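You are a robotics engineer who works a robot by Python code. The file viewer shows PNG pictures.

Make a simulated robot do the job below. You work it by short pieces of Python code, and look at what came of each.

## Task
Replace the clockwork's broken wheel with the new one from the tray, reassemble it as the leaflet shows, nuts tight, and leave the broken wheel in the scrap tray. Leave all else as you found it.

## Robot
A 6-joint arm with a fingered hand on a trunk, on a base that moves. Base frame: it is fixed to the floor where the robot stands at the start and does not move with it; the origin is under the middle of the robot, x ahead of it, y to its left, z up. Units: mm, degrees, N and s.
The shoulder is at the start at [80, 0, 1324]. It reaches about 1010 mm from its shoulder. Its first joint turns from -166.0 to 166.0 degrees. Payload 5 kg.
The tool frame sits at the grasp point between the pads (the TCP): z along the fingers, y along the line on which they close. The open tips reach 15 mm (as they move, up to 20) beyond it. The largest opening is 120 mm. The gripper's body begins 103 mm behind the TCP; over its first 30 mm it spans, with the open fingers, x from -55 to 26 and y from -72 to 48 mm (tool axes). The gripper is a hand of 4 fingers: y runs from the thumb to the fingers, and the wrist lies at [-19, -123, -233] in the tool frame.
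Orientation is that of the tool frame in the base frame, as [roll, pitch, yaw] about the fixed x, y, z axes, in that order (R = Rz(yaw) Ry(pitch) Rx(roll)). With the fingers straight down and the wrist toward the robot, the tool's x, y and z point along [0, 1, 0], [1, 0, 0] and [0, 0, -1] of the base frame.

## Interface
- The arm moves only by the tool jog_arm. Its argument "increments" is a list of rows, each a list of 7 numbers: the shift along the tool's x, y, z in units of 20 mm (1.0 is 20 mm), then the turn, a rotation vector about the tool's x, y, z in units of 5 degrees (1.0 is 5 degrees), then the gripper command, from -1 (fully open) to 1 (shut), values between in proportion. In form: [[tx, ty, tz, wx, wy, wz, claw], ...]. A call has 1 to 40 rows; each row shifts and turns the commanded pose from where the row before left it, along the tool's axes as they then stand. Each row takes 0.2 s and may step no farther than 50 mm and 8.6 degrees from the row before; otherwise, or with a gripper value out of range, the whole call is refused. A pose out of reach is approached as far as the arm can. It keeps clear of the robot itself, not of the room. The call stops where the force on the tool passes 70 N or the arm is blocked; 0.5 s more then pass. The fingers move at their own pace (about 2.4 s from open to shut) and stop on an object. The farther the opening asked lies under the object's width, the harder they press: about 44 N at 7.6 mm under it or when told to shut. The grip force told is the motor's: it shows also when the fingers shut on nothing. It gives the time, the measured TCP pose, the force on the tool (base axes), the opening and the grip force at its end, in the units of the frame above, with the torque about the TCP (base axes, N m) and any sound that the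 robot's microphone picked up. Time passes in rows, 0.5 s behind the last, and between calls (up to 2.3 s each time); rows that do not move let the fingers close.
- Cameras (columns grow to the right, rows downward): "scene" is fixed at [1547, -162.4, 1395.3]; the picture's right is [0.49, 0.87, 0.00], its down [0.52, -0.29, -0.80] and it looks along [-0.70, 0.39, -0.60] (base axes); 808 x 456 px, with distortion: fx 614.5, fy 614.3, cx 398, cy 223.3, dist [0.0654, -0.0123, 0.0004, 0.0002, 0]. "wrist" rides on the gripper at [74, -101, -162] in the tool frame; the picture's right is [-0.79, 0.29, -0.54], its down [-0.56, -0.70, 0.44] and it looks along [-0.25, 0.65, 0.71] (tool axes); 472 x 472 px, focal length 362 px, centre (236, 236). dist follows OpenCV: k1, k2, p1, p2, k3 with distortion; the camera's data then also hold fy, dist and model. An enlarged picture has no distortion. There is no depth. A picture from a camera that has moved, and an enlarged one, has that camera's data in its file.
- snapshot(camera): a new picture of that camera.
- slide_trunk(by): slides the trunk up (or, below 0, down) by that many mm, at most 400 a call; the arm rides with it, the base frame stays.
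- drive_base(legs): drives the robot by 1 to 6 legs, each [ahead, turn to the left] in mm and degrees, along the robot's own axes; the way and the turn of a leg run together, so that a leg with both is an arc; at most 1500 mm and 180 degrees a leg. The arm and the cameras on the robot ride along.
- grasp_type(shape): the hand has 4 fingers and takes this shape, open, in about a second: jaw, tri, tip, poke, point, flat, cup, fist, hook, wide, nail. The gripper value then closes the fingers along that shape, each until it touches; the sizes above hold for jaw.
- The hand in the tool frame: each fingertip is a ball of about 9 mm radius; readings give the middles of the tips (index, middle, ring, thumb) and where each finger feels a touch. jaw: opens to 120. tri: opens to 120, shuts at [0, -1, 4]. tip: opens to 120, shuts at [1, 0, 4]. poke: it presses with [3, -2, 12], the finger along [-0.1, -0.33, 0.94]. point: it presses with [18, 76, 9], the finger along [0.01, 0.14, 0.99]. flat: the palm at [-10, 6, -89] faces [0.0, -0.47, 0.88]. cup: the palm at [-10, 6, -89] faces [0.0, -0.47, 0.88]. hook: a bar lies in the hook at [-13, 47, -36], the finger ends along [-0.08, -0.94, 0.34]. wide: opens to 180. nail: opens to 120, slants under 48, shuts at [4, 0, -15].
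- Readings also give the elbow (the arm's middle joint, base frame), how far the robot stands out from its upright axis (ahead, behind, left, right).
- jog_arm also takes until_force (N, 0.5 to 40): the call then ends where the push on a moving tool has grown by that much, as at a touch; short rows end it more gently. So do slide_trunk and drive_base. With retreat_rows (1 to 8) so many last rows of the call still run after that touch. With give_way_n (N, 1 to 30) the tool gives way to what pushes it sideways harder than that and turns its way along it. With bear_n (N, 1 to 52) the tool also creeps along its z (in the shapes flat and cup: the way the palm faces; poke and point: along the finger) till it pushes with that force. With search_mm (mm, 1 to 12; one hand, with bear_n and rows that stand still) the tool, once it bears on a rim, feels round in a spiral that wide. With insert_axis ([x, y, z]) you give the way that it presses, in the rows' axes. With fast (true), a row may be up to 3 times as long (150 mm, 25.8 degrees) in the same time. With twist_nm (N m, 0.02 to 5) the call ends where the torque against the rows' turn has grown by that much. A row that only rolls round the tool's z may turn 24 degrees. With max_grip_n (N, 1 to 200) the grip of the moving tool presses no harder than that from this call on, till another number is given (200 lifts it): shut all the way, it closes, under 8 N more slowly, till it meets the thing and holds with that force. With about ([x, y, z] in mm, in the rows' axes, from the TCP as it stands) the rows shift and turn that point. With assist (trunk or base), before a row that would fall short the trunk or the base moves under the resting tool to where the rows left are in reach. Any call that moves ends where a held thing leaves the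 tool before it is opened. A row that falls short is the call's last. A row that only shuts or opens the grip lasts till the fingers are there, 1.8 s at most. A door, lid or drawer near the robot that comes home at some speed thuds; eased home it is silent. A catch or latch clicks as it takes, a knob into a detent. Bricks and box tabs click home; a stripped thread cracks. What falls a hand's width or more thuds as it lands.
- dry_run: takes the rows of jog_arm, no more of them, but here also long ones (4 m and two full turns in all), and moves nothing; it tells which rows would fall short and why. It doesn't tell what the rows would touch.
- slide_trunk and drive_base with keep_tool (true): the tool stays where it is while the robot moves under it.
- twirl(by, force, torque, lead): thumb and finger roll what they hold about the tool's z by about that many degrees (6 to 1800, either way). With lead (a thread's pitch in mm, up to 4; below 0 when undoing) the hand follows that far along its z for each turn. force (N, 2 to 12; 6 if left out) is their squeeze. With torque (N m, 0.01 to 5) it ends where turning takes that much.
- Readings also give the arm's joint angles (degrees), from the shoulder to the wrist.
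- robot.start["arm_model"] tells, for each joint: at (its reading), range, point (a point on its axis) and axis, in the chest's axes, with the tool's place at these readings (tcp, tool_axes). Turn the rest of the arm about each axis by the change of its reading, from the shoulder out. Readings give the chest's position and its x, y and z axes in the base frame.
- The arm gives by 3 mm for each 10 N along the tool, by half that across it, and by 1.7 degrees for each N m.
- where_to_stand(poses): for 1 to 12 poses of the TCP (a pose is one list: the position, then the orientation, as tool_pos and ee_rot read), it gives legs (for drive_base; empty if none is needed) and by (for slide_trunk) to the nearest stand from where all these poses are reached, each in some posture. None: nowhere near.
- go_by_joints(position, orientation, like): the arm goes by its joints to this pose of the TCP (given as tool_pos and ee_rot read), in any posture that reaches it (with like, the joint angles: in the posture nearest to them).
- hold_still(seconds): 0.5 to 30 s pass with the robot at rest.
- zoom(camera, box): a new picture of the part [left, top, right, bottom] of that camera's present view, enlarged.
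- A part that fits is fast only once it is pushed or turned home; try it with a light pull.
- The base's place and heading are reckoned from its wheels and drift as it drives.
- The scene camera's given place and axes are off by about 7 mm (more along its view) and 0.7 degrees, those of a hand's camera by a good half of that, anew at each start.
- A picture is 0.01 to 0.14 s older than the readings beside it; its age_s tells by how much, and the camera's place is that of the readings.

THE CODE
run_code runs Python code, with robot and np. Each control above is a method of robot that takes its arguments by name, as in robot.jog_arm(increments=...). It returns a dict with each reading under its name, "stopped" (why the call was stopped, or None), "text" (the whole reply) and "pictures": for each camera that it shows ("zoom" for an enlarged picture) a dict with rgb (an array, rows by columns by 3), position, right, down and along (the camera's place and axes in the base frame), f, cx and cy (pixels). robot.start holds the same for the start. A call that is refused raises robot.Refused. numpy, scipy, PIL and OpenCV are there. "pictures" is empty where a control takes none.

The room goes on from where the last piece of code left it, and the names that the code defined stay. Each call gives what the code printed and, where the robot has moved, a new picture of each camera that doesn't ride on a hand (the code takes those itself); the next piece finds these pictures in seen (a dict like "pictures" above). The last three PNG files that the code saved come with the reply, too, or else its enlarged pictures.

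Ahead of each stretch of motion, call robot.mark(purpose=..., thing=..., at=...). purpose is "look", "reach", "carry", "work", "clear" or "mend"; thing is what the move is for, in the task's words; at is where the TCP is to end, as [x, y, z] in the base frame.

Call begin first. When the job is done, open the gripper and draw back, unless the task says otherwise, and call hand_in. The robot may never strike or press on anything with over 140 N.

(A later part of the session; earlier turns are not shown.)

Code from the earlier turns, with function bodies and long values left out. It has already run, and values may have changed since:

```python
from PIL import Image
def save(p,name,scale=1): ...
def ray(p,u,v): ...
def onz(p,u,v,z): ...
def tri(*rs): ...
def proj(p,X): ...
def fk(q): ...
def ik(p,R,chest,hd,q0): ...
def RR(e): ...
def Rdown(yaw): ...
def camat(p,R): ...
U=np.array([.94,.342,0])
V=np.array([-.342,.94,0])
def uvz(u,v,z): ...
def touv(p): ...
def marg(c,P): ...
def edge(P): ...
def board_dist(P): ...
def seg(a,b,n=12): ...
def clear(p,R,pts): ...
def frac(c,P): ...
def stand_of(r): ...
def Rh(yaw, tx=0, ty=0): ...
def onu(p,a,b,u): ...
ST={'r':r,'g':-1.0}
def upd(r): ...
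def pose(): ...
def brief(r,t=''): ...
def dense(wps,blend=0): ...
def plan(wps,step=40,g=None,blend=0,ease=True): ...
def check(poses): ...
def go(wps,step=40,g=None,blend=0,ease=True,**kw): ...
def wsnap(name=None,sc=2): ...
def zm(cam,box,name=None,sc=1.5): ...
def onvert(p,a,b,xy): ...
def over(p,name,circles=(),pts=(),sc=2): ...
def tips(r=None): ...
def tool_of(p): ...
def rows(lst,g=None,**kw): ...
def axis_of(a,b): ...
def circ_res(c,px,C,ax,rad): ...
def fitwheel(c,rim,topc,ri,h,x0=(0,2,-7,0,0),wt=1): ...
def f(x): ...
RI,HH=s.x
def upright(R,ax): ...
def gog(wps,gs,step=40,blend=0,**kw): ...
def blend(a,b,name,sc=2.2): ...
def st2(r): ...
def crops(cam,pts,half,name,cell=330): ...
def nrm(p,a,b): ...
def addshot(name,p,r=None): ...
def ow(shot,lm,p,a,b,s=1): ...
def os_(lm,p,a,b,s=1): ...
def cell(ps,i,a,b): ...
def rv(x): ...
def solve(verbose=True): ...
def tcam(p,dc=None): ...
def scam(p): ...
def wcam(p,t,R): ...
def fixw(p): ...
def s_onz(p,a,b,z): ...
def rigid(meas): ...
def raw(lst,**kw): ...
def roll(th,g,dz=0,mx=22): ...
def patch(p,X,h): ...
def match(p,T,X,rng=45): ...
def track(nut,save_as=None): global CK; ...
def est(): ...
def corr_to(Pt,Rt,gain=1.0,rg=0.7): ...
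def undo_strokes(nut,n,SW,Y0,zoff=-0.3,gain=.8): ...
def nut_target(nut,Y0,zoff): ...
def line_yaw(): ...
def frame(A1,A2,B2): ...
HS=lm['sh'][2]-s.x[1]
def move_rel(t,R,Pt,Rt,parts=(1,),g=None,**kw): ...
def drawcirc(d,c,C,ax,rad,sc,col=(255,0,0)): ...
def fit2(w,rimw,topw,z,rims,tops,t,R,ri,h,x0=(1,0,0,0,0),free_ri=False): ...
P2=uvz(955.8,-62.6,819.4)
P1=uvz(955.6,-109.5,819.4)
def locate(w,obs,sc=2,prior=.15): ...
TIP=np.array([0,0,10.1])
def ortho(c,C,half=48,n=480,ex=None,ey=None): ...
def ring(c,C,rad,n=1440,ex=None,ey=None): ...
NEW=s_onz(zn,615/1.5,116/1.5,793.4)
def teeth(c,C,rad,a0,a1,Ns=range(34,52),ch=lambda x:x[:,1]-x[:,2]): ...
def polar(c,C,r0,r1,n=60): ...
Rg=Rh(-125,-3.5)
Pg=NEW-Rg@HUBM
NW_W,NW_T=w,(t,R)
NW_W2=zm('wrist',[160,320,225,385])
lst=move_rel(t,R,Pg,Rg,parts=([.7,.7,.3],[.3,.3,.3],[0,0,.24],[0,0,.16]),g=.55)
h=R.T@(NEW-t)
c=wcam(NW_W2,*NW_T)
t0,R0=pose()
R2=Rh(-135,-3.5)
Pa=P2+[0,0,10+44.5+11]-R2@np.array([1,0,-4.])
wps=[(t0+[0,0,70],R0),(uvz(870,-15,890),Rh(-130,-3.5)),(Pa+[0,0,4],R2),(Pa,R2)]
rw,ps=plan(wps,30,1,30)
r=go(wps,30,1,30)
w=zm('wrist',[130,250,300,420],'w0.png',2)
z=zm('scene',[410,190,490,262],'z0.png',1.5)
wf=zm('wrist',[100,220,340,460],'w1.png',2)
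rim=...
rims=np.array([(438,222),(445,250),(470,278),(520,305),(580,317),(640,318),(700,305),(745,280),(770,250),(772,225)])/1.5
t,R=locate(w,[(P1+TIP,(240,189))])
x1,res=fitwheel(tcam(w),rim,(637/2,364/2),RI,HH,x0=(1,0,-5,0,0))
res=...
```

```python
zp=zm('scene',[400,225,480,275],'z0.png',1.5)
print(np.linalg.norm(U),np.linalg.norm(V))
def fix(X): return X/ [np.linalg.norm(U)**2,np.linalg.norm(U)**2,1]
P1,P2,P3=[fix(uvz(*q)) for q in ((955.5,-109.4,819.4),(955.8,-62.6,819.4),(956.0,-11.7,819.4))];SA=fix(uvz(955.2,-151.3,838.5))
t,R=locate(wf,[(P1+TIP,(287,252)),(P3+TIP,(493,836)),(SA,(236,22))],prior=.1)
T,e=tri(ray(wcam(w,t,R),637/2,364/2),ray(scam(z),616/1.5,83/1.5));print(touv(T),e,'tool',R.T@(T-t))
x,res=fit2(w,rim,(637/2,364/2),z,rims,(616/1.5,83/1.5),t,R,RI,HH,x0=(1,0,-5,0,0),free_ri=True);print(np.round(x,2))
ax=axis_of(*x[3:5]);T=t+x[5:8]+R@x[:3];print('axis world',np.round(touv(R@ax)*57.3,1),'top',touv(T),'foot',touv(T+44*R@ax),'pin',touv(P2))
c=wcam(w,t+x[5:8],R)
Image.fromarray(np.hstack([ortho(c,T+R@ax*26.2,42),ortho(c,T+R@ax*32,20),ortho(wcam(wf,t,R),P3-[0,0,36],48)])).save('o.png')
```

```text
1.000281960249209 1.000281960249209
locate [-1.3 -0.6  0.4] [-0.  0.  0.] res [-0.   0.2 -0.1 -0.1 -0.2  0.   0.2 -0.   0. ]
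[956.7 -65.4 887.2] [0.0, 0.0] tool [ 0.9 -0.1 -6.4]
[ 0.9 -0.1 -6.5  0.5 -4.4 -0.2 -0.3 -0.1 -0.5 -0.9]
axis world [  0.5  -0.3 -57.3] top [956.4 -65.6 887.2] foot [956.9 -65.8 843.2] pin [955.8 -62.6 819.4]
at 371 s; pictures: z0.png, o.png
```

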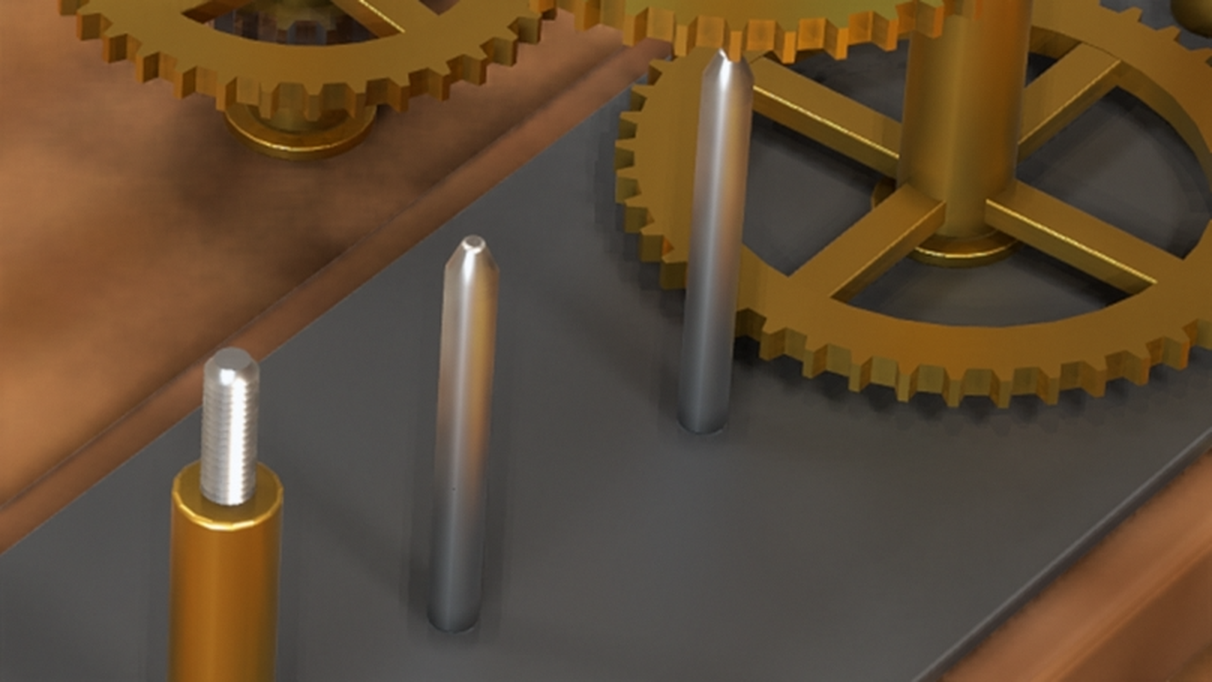

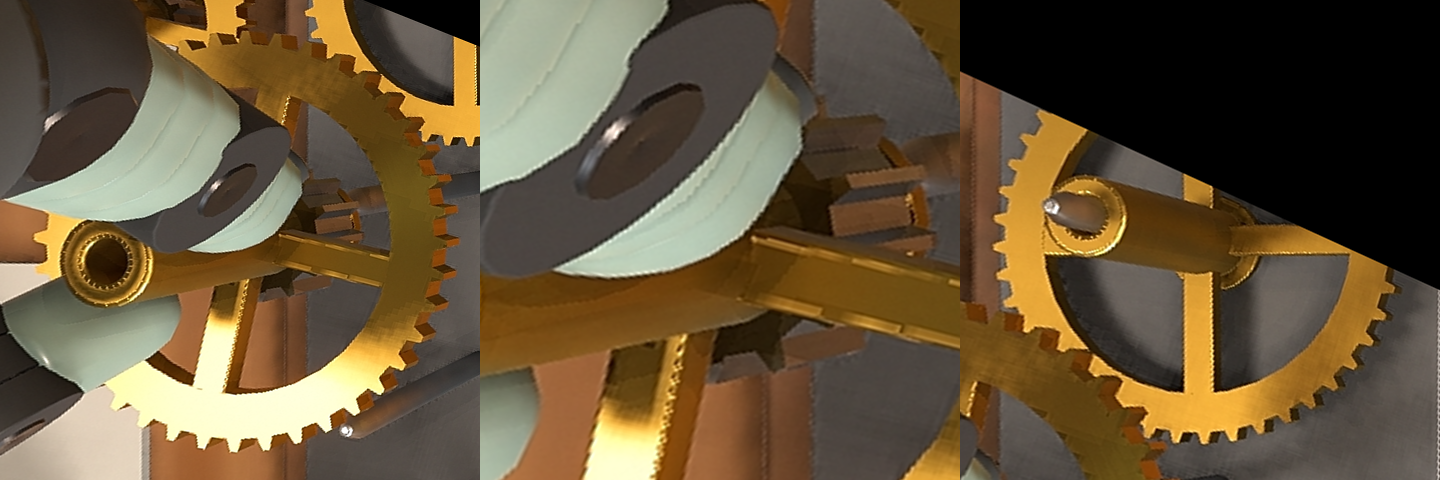

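```python
NWH=x[:3]+R.T@x[5:8]*0;NWA=ax
t=t+x[5:8]
Rt=upright(rv([0,0,np.radians(5)])@R,NWA)
Pt=P2+[0,0,44]-Rt@NWH     # foot 10 mm onto the pin
print(touv(t),touv(Pt))
lst=move_rel(t,R,Pt,Rt,parts=([.7,.7,.12],[.3,.3,.14],[0,0,.14],[0,0,.12],[0,0,.1],[0,0,.1],[0,0,.13],[0,0,.15]),g=1)
r=raw(lst,until_force=3);print(r.get('touch'),r.get('sound'))
w=zm('wrist',[100,220,340,460],'w0.png',2);z=zm('scene',[410,198,490,270],'z0.png',1.5)
```

```text
[955.4 -65.4 880.7] [954.7 -62.5 856.9]
 stop: None | uvz [956.8 -60.6 856.6] rot [176.0, 0.0, -20.6] F [-0.6, -0.3, -1.6] T [-0.05, 0.01, -0.02] w 6.5 gf 10.0
[[0.9, 6.1, 5.2], None, None, [1.1, -6.9, 3.6]] None
at 373 s; pictures: scene, w0.png, z0.png
```

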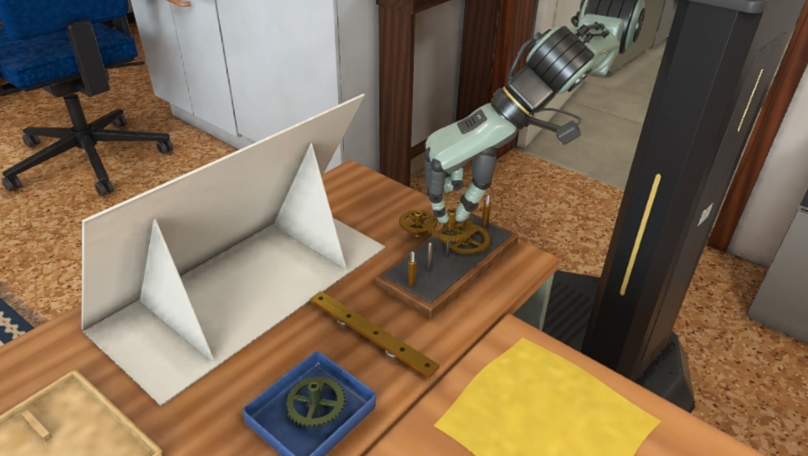

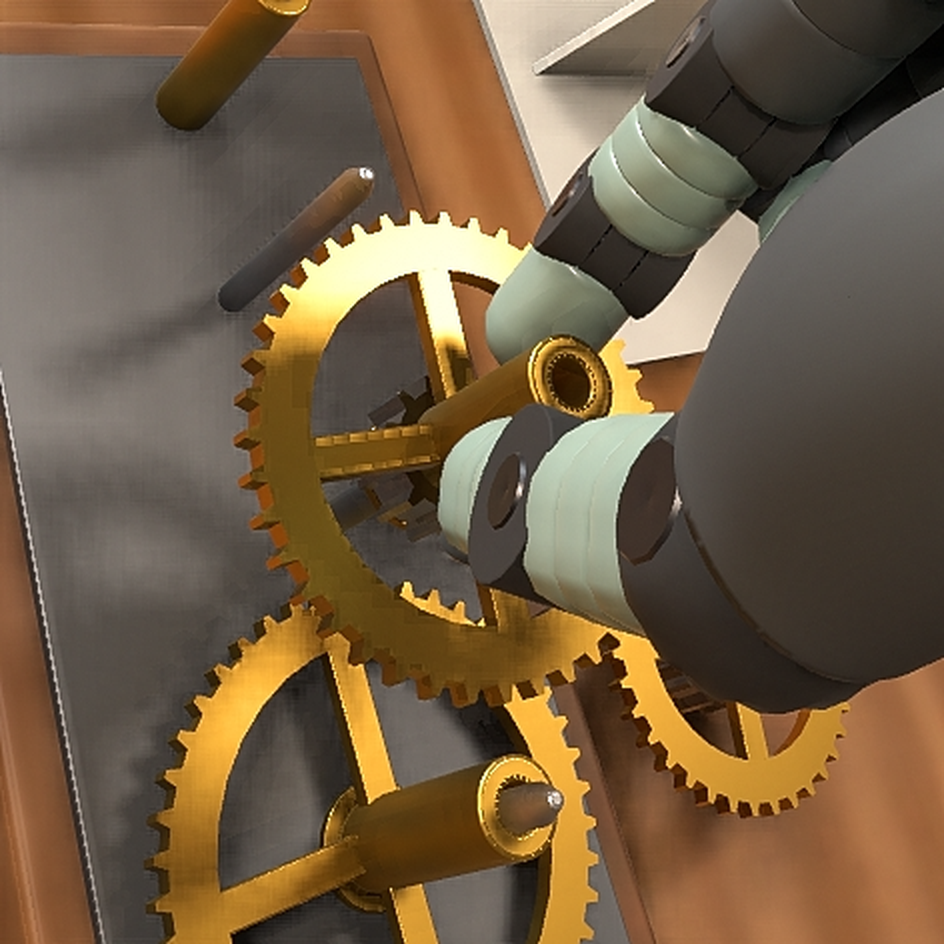

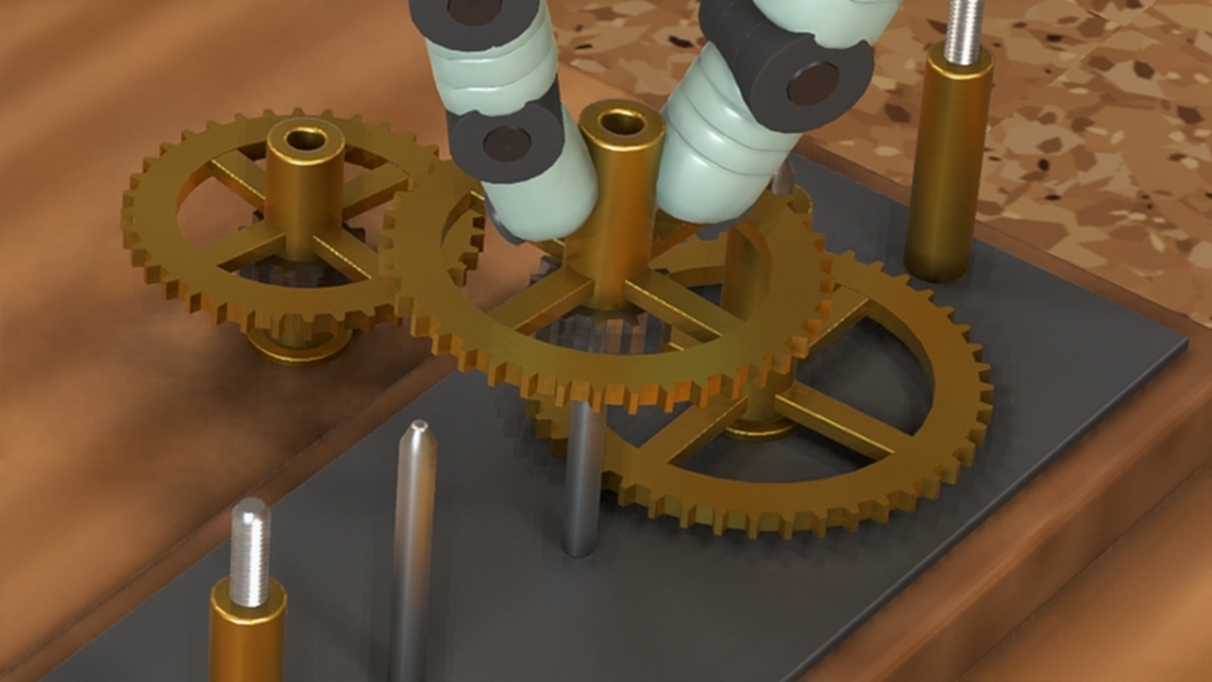

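```python
t,R=locate(w,[(P1+TIP,(366,175)),(P3+TIP,(554,798))],prior=.1)
T,e=tri(ray(wcam(w,t,R),570/2,381/2),ray(scam(z),622/1.5,122/1.5));print(touv(T),e,'tool',R.T@(T-t),touv(t))
w2=zm('wrist',[130,250,300,420],'w0.png',2)
c=wcam(w2,t,R)
Image.fromarray(np.hstack([ortho(c,T-[0,0,26.2],42),ortho(c,T-[0,0,32],20),ortho(wcam(w,t,R),P3-[0,0,36],48)])).save('o.png')
```

```text
locate [-0.1 -0.5  0.3] [-0.  0.  0.] res [ 0.1  0.1 -0.  -0.1 -0.1 -0. ]
[957.  -61.5 863.2] [0.0, 0.0] tool [ 0.2 -0.2 -5.6] [956.5 -61.8 857.6]
at 373 s; pictures: w0.png, o.png
```

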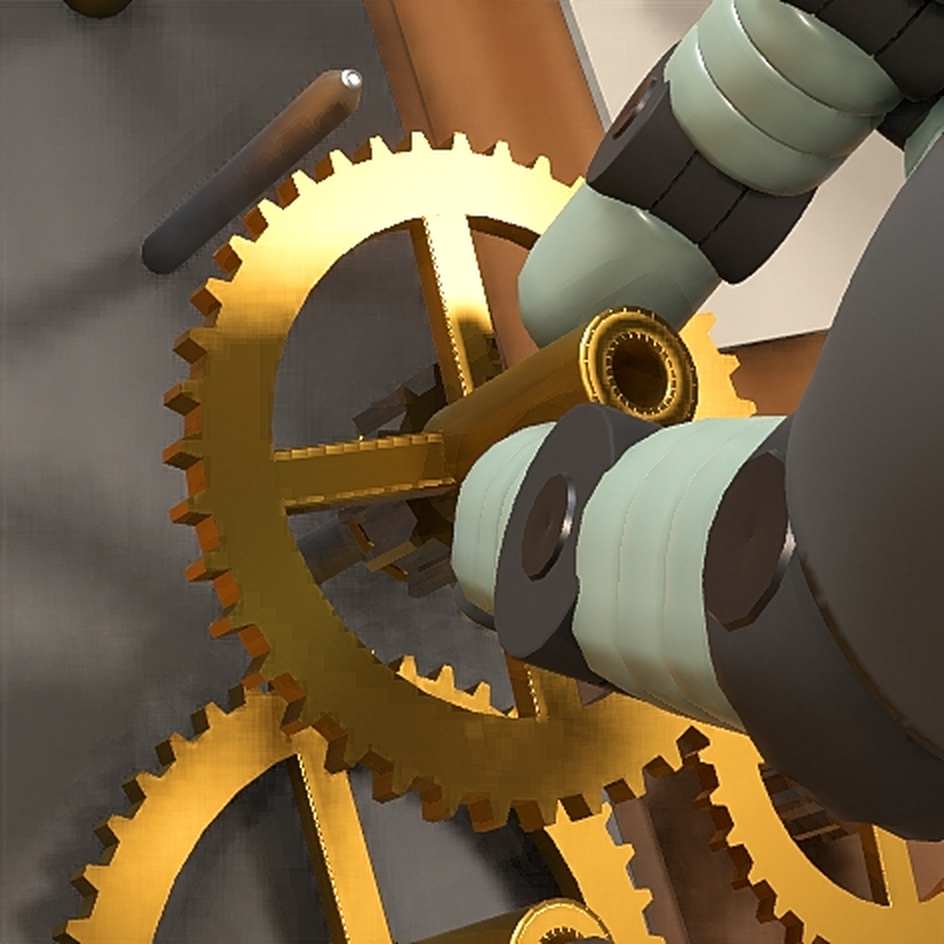

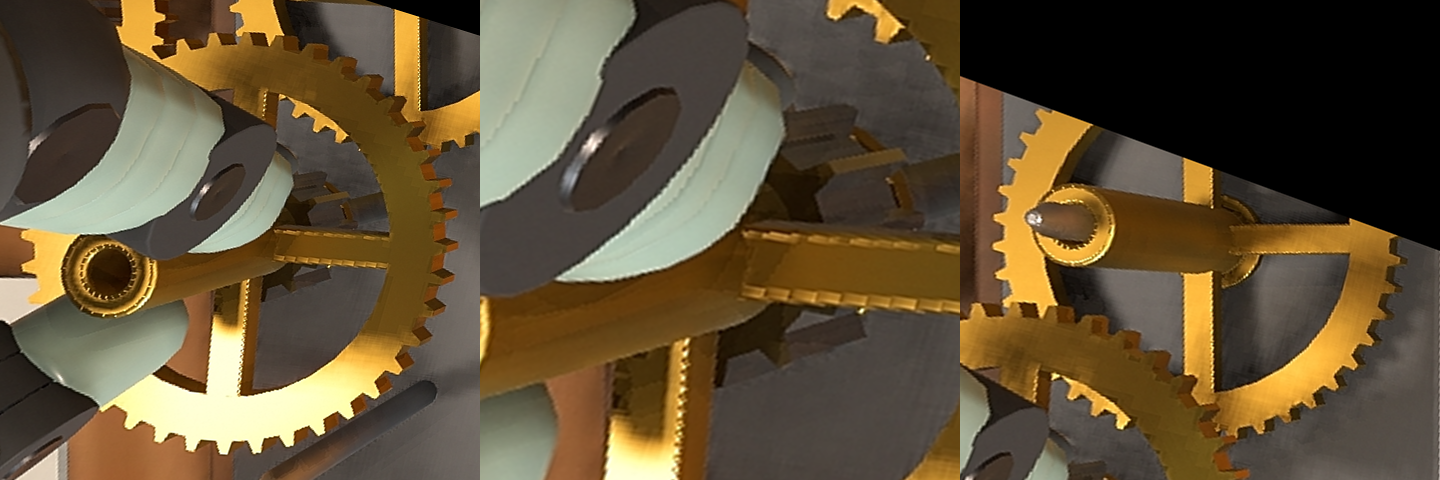

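```python
dl=R.T@(-1.8*U-1.1*V);dn=R.T@np.array([0,0,-1.])
lst=[tuple(dn*5+dl*.4),tuple(dn*7+dl*.3),tuple(dn*8+dl*.15),tuple(dn*8+dl*.15)]+[tuple(dn*d) for d in (5,3,2,2,1.5,1.5,1.2,1.2,1)]
r=rows(lst,g=1,until_force=3);print(r.get('touch'),r.get('sound'))
w=zm('wrist',[100,220,340,460],'w0.png',2);z=zm('scene',[415,210,495,275],'z0.png',1.5)
```

```text
stop: stopped in row 13: the force on the tool changed by as much as was asked; the commanded pose now lies on the row's line, as far along as the tool got | uvz [954.5 -61.8 814.7] rot [176.0, 0.0, -20.6] F [2.2, -1.7, 0.1] T [0.04, 0.01, 0.0] w 7.5 gf 9.9
[[1.0, 5.6, 5.1], None, None, [2.0, -8.3, 4.1]] None
at 376 s; pictures: scene, w0.png, z0.png
```

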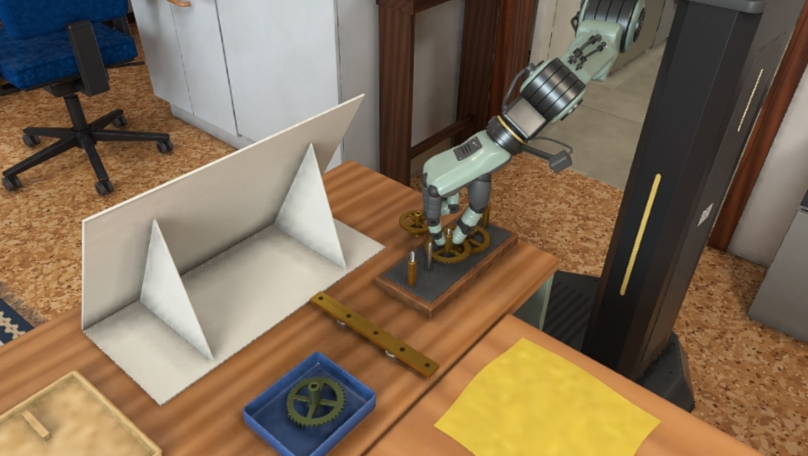

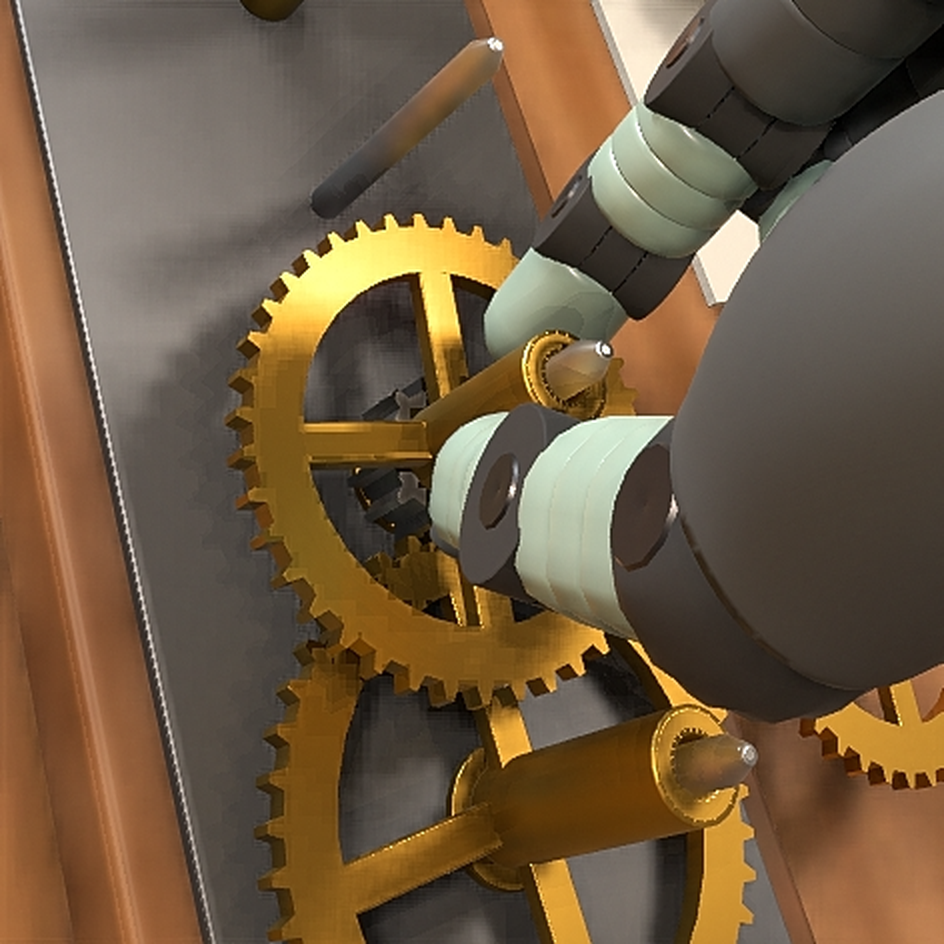

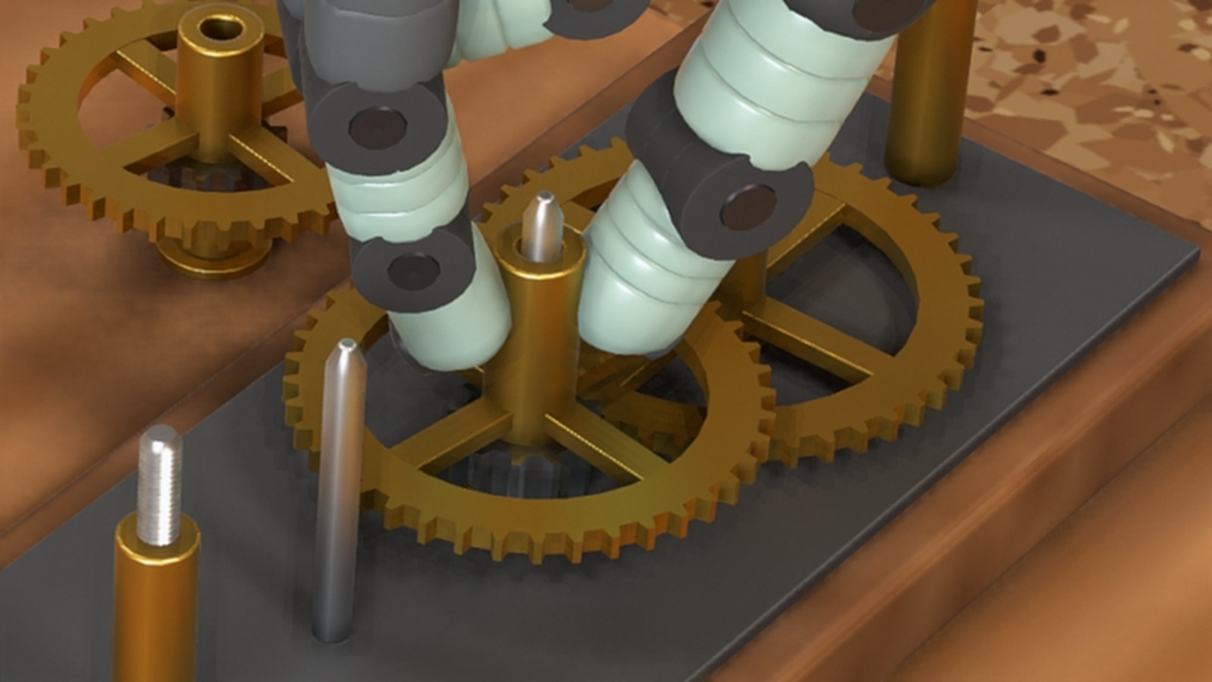

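```python
T,e=tri(ray(wcam(w,*locate(w,[(P1+TIP,(495,45)),(P2+TIP,(604,349)),(P3+TIP,(748,754))],prior=.1)),565/2,376/2),ray(scam(z),540/1.5,248/1.5));print('hub top',touv(T),e,touv(onvert(scam(z),540/1.5,248/1.5,P2)))
for n,(a,b) in dict(p1=(347,343),p2=(545,195)).items(): print(n,touv(s_onz(z,a/1.5,b/1.5,829.5)))
SM=s_onz(z,220/1.5,29/1.5,794.5);print('small',touv(SM))
zs_=zm('scene',[393,203,443,243],'z0.png',1.5)
Image.fromarray(np.hstack([ortho(scam(zs_),SM-[0,0,HS],40),ortho(scam(zs_),SM-[0,0,HS+6],20),ortho(scam(z),P2-[0,0,26.2],48)])).save('o.png')
```

```text
locate [-1.  -0.3 -0.6] [-0.  0.  0.] res [ 0.2  0.1 -0.1 -0.1 -0.  -0.  -0.1 -0.2  0. ]
hub top [955.6 -62.4 819.9] [0.1, 0.1] [955.8 -62.6 820. ]
p1 [ 955.3 -109.2  829.5]
p2 [955.6 -62.2 829.5]
small [864.1 -22.1 794.5]
at 376 s; pictures: z0.png, o.png
```

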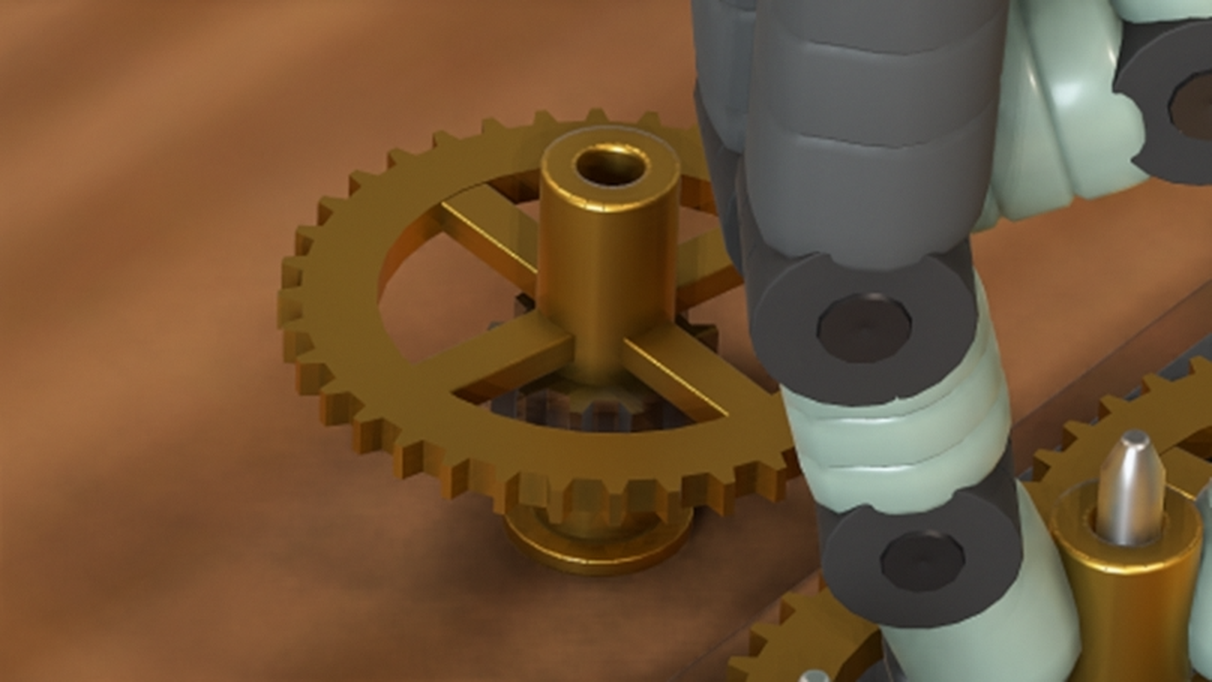

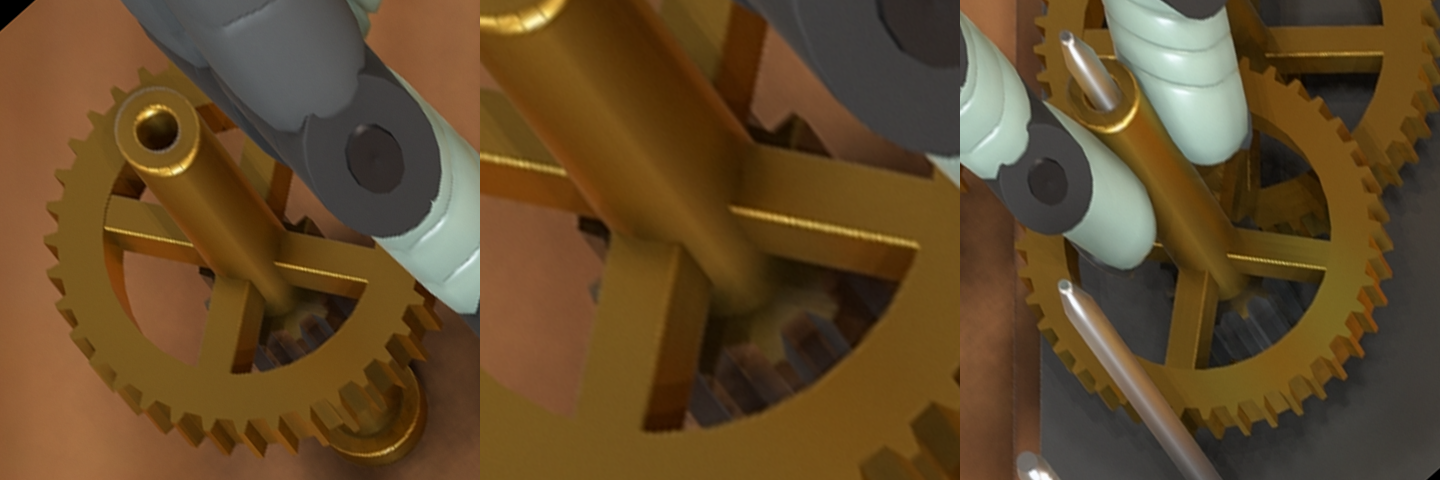

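```python
t,R=pose();up=R.T@np.array([0,0,1.])
robot.mark(purpose='clear',thing='new wheel',at=[float(x) for x in t+[0,0,30]])
r=raw([(0,0,0,0,0,0,.6),(0,0,0,0,0,0,.6),(*(up*8),0,0,0,.6),(*(up*16),0,0,0,.6)])
Rg=Rh(-135,-3.8);HUBS=np.array([1.0,0,0.6]);Pg=SM-Rg@HUBS
robot.mark(purpose='reach',thing='small wheel',at=[float(x) for x in Pg])
t,R=pose()
wps=[(t+[0,0,26],R),(Pg+[0,0,62],Rg),(Pg+[0,0,23],Rg)]
rw,ps=plan(wps,32,.6,20);check(ps);print([np.round(touv(p)) for p,_ in ps])
r=go(wps,32,.6,20)
w=zm('wrist',[110,260,300,450],'w0.png',2);z=zm('scene',[415,210,495,275],'z0.png',1.5)
t,R=est();print(touv(t),'hub in tool',R.T@(SM-t),proj(wcam(w,t,R),SM)*2)
```

```text
stop: None | uvz [955.5 -62.4 838.2] rot [175.9, 0.0, -20.6] F [0.1, 0.6, -0.4] T [0.02, 0.02, 0.01] w 24.0 gf 0.0
err,clear,elbow,wrist [(0, 86, 102, -77), (0, 65, 105, -78), (0, 50, 107, -76), (0, 41, 108, -75), (0, 48, 104, -71), (0, 52, 102, -69)]
[array([955., -62., 854.]), array([930., -51., 862.]), array([902., -38., 860.]), array([874., -26., 857.]), array([863., -21., 830.]), array([863., -21., 818.])]
 stop: None | uvz [858.6 -20.9 818.4] rot [176.4, 0.2, -24.7] F [-0.3, 0.0, -0.1] T [-0.03, -0.01, -0.03] w 24.0 gf 0.0
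[859.  -21.6 818.6] hub in tool [ 4.  -4.7 23.9] [495.4 368.5]
at 380 s; pictures: scene, w0.png, z0.png
```

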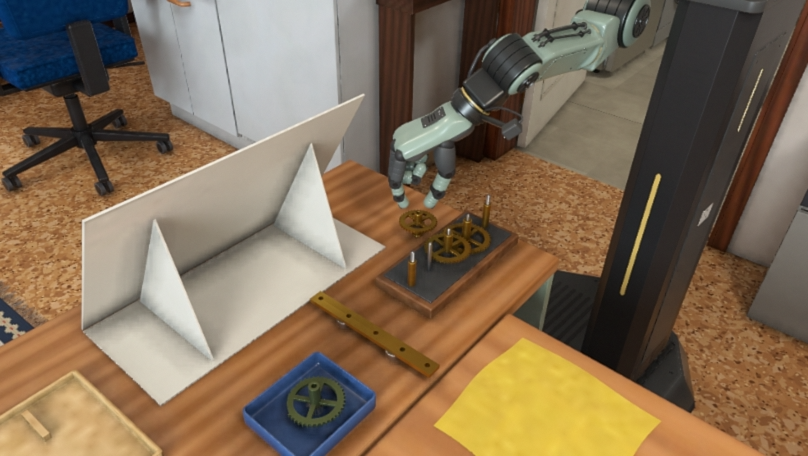

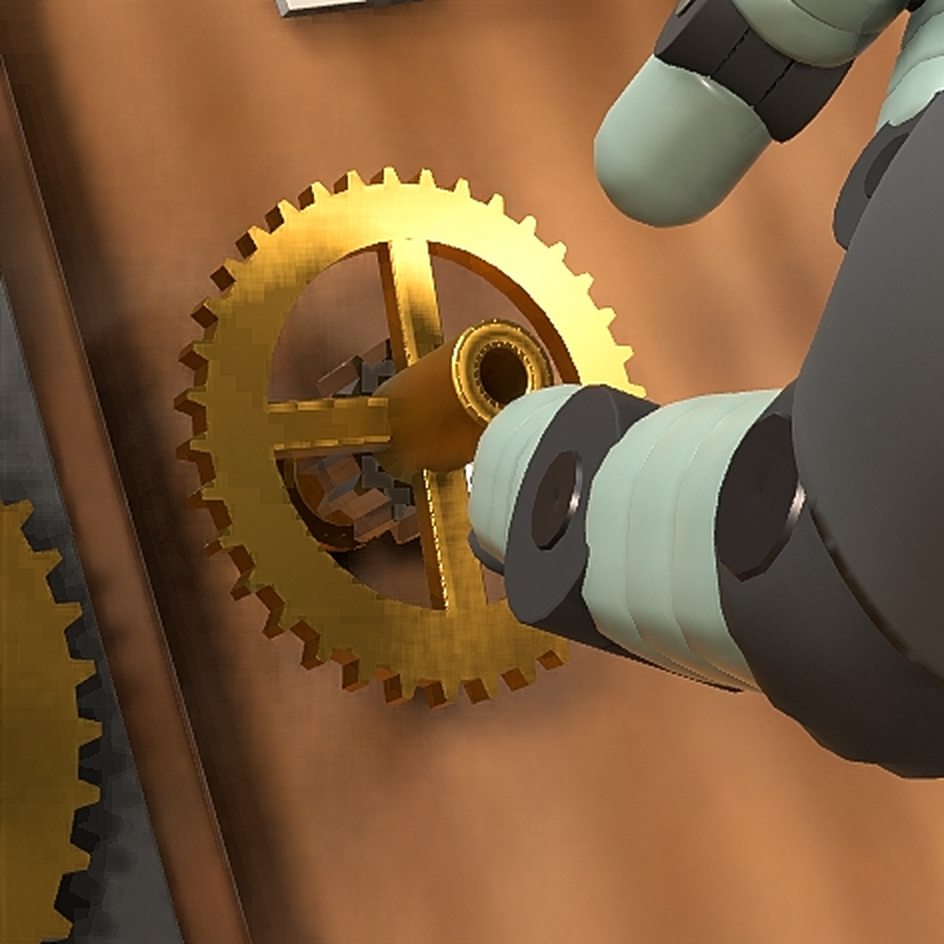

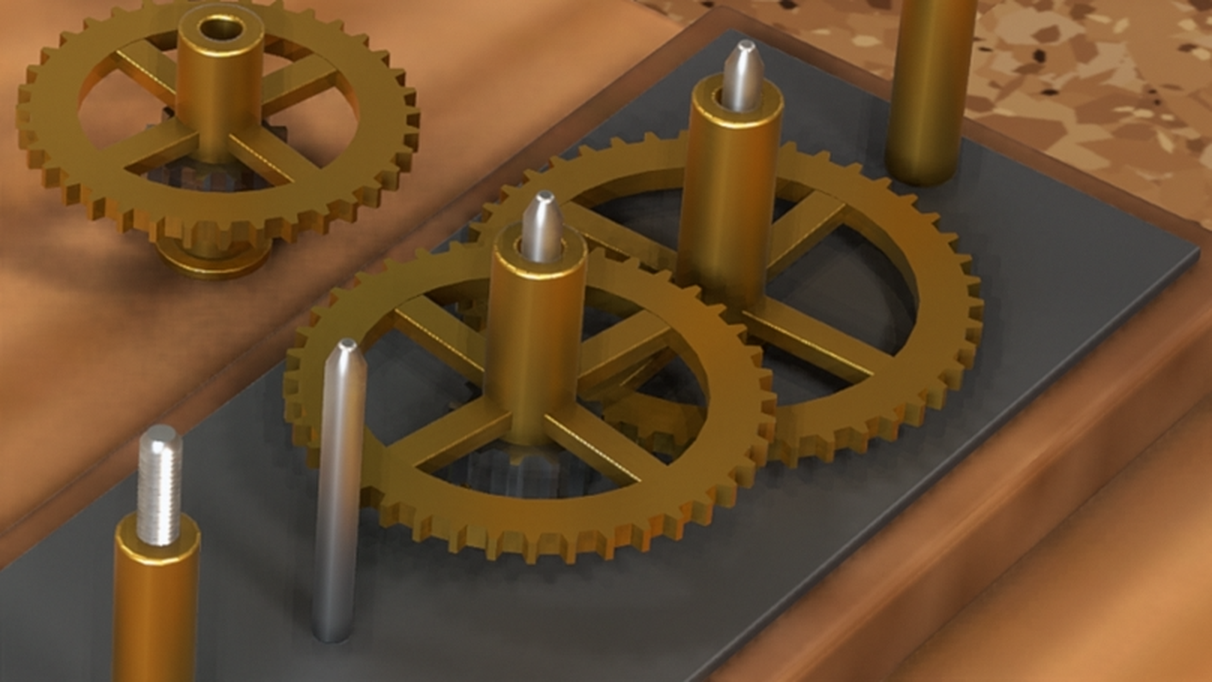

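```python
print('new wheel hub top',touv(onvert(scam(z),541/1.5,248/1.5,P2)),'large',touv(onvert(scam(z),737/1.5,100/1.5,P3)))
ZN=z
t,R=locate(w,[(SM,(503,375))])
SW_W2=zm('wrist',[160,320,225,385]);SW_T=(t,R)
print('hub in tool',R.T@(SM-t))
lst=move_rel(t,R,Pg,Rg,parts=([.7,.7,.3],[.3,.3,.3],[0,0,.24],[0,0,.16]),g=.6)
r=raw(lst,until_force=3)
t,R=est();h=R.T@(SM-t);print('hub in tool',h,r.get('touch'))
w=zm('wrist',[130,250,300,420],'w0.png',2)
c=wcam(SW_W2,*SW_T)
Image.fromarray(np.hstack([ortho(c,SM-[0,0,HS+k],20) for k in (0,6)]+[ortho(scam(ZN),P2-[0,0,26.2],48)])).save('o.png')
```

```text
new wheel hub top [955.9 -62.5 820. ] large [955.7 -11.9 819.3]
locate [ 0.5 -1.  -0.2] [-0.  0.  0.] res [ 0. -0.  0.]
hub in tool [ 3.  -5.1 23.6]
 stop: None | uvz [864.7 -18.7 795.7] rot [176.3, 0.2, -24.7] F [0.7, -1.0, 2.3] T [0.01, -0.05, 0.0] w 24.0 gf 0.1
hub in tool [0.9 2.5 1.5] [None, None, None, [5.4, -27.5, 14.6]]
at 381 s; pictures: scene, w0.png, o.png
```

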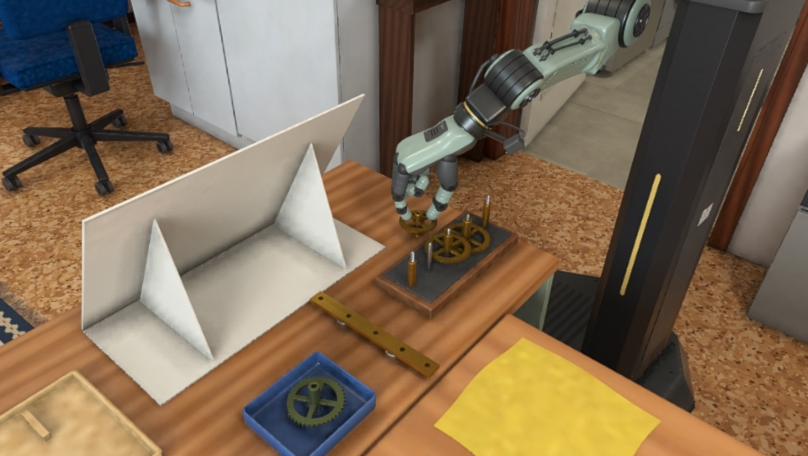

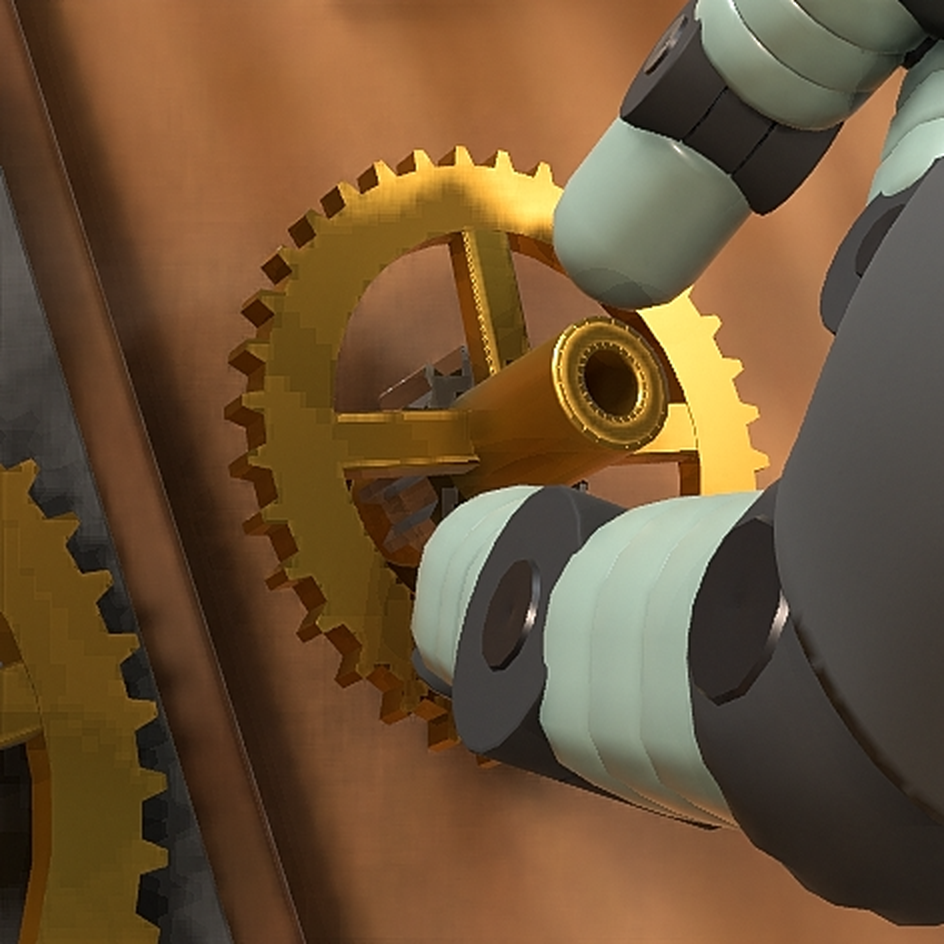

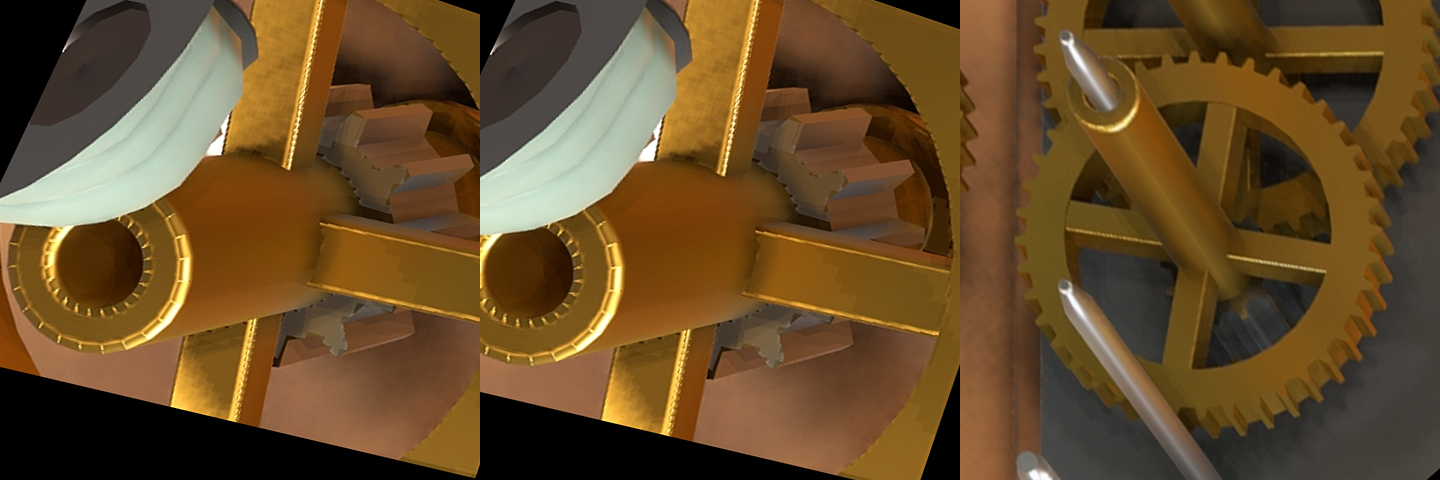

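```python
z=zm('scene',[388,196,452,246],'z0.png',1.5)
print(ST['r']['text'])
t,R=est()
rim=np.array([(462,232),(410,250),(365,290),(340,350),(333,405),(345,475),(372,535),(510,233),(545,245),(680,375),(697,440)])/2
x,res=fitwheel(tcam(w),rim,(610/2,382/2),22.6,16.0,x0=(1,0,0,0,0));print(np.round(x,2),res)
print('axis world',touv(R@axis_of(*x[3:5]))*57.3,'top',touv(t+R@x[:3]))
```

```text
time: 381.2
tool_pos: [818.8, 278.0, 795.7]
ee_rot: [176.3, 0.2, -24.7]
wrist_force: [0.7, -1.0, 2.3]
ft_torque: [0.01, -0.05, 0.0]
width: 24.0
finger_force: 0.1
shape: tip
fingertips: [[0.3, 21.2, 4.8], [-12.2, -3.9, -55.4], [-32.8, -8.3, -64.7], [-0.4, -22.5, 3.2]]
touch: [-, -, -, [5.4, -27.5, 14.6]]
joint angles: [-93.9, -5.1, 0.0, 99.2, -30.3, -65.8, 50.0]
elbow: [743.9, 731.9, 1035.5]
joints allow a turn about the tool's z of: [100.0, -190.0]
trunk travel left (down, up): [-722.0, 118.0]
robot x, y, heading: [821.8, 755.9, -164.1]
stands out: [296.0, 296.0, 508.0, 338.0]
chest position: [820.1, 756.0, 1441.8]
chest axes: [[-0.9617, -0.2741, 0.0], [0.2741, -0.9617, -0.0001], [0.0, -0.0001, 1.0]]
[ 0.1  0.6 -0.2 -1.  -3.4] [ 0.   0.1  0.2 -0.   0.1 -0.1 -0.2  0.  -0.3  0.3 -0.1  0.2 -0.   0.1]
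axis world [ -1.1   0.6 -57.3] top [865.  -20.2 796. ]
at 381 s; pictures: z0.png
```

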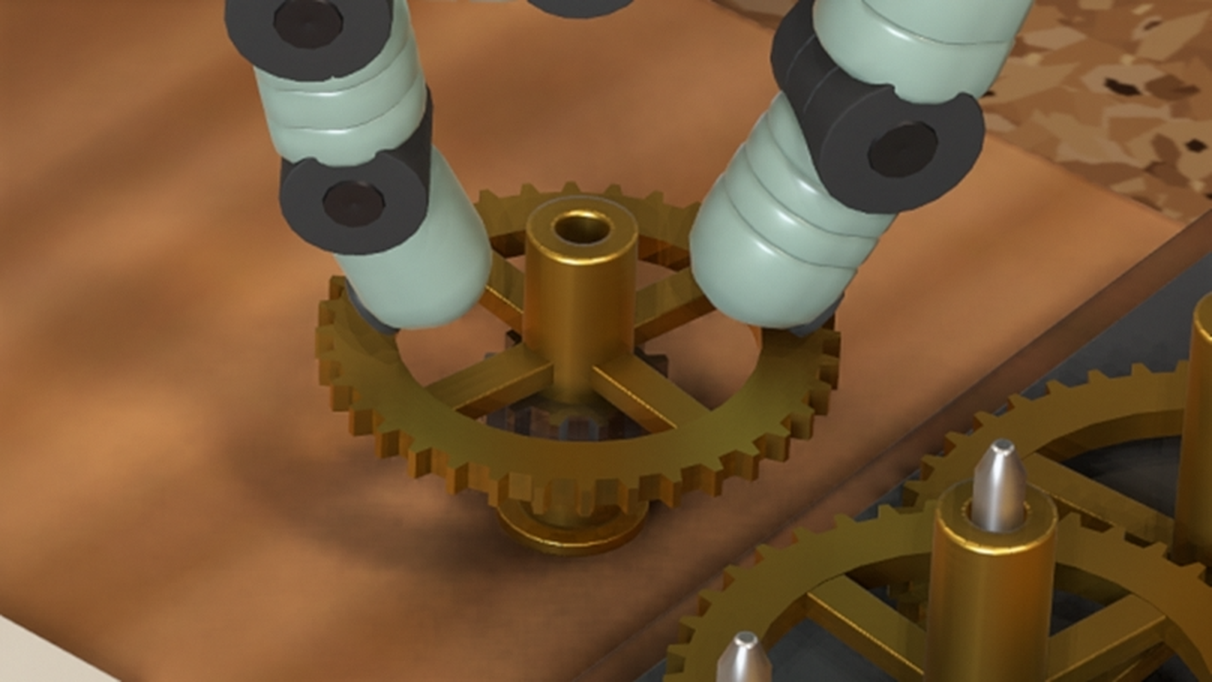

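```python
r=raw([(-0.3,1.4,-1.3,0,0,0,.6),(0,0,0,0,0,0,1),(0,0,0,0,0,0,1),(0,0,0,0,0,0,1)],max_grip_n=10)
print(r.get('touch'),r['fingertips'],r.get('mean force'))
w=zm('wrist',[130,250,300,420],'w0.png',2);z=zm('scene',[388,196,452,246],'z0.png',1.5)
```

```text
stop: None | uvz [863.3 -20.7 795.4] rot [176.3, 0.2, -24.7] F [0.7, -0.2, 0.1] T [0.02, 0.02, 0.01] w 7.8 gf 10.5
[[1.7, 4.1, 4.6], None, None, [1.3, -8.0, 4.0]] [[2.8, 11.8, 4.7], [-12.1, -3.8, -67.1], [-32.8, -7.0, -76.0], [-0.5, -15.5, 3.0]] [-0.06, -0.33, -0.17]
at 383 s; pictures: scene, w0.png, z0.png
```

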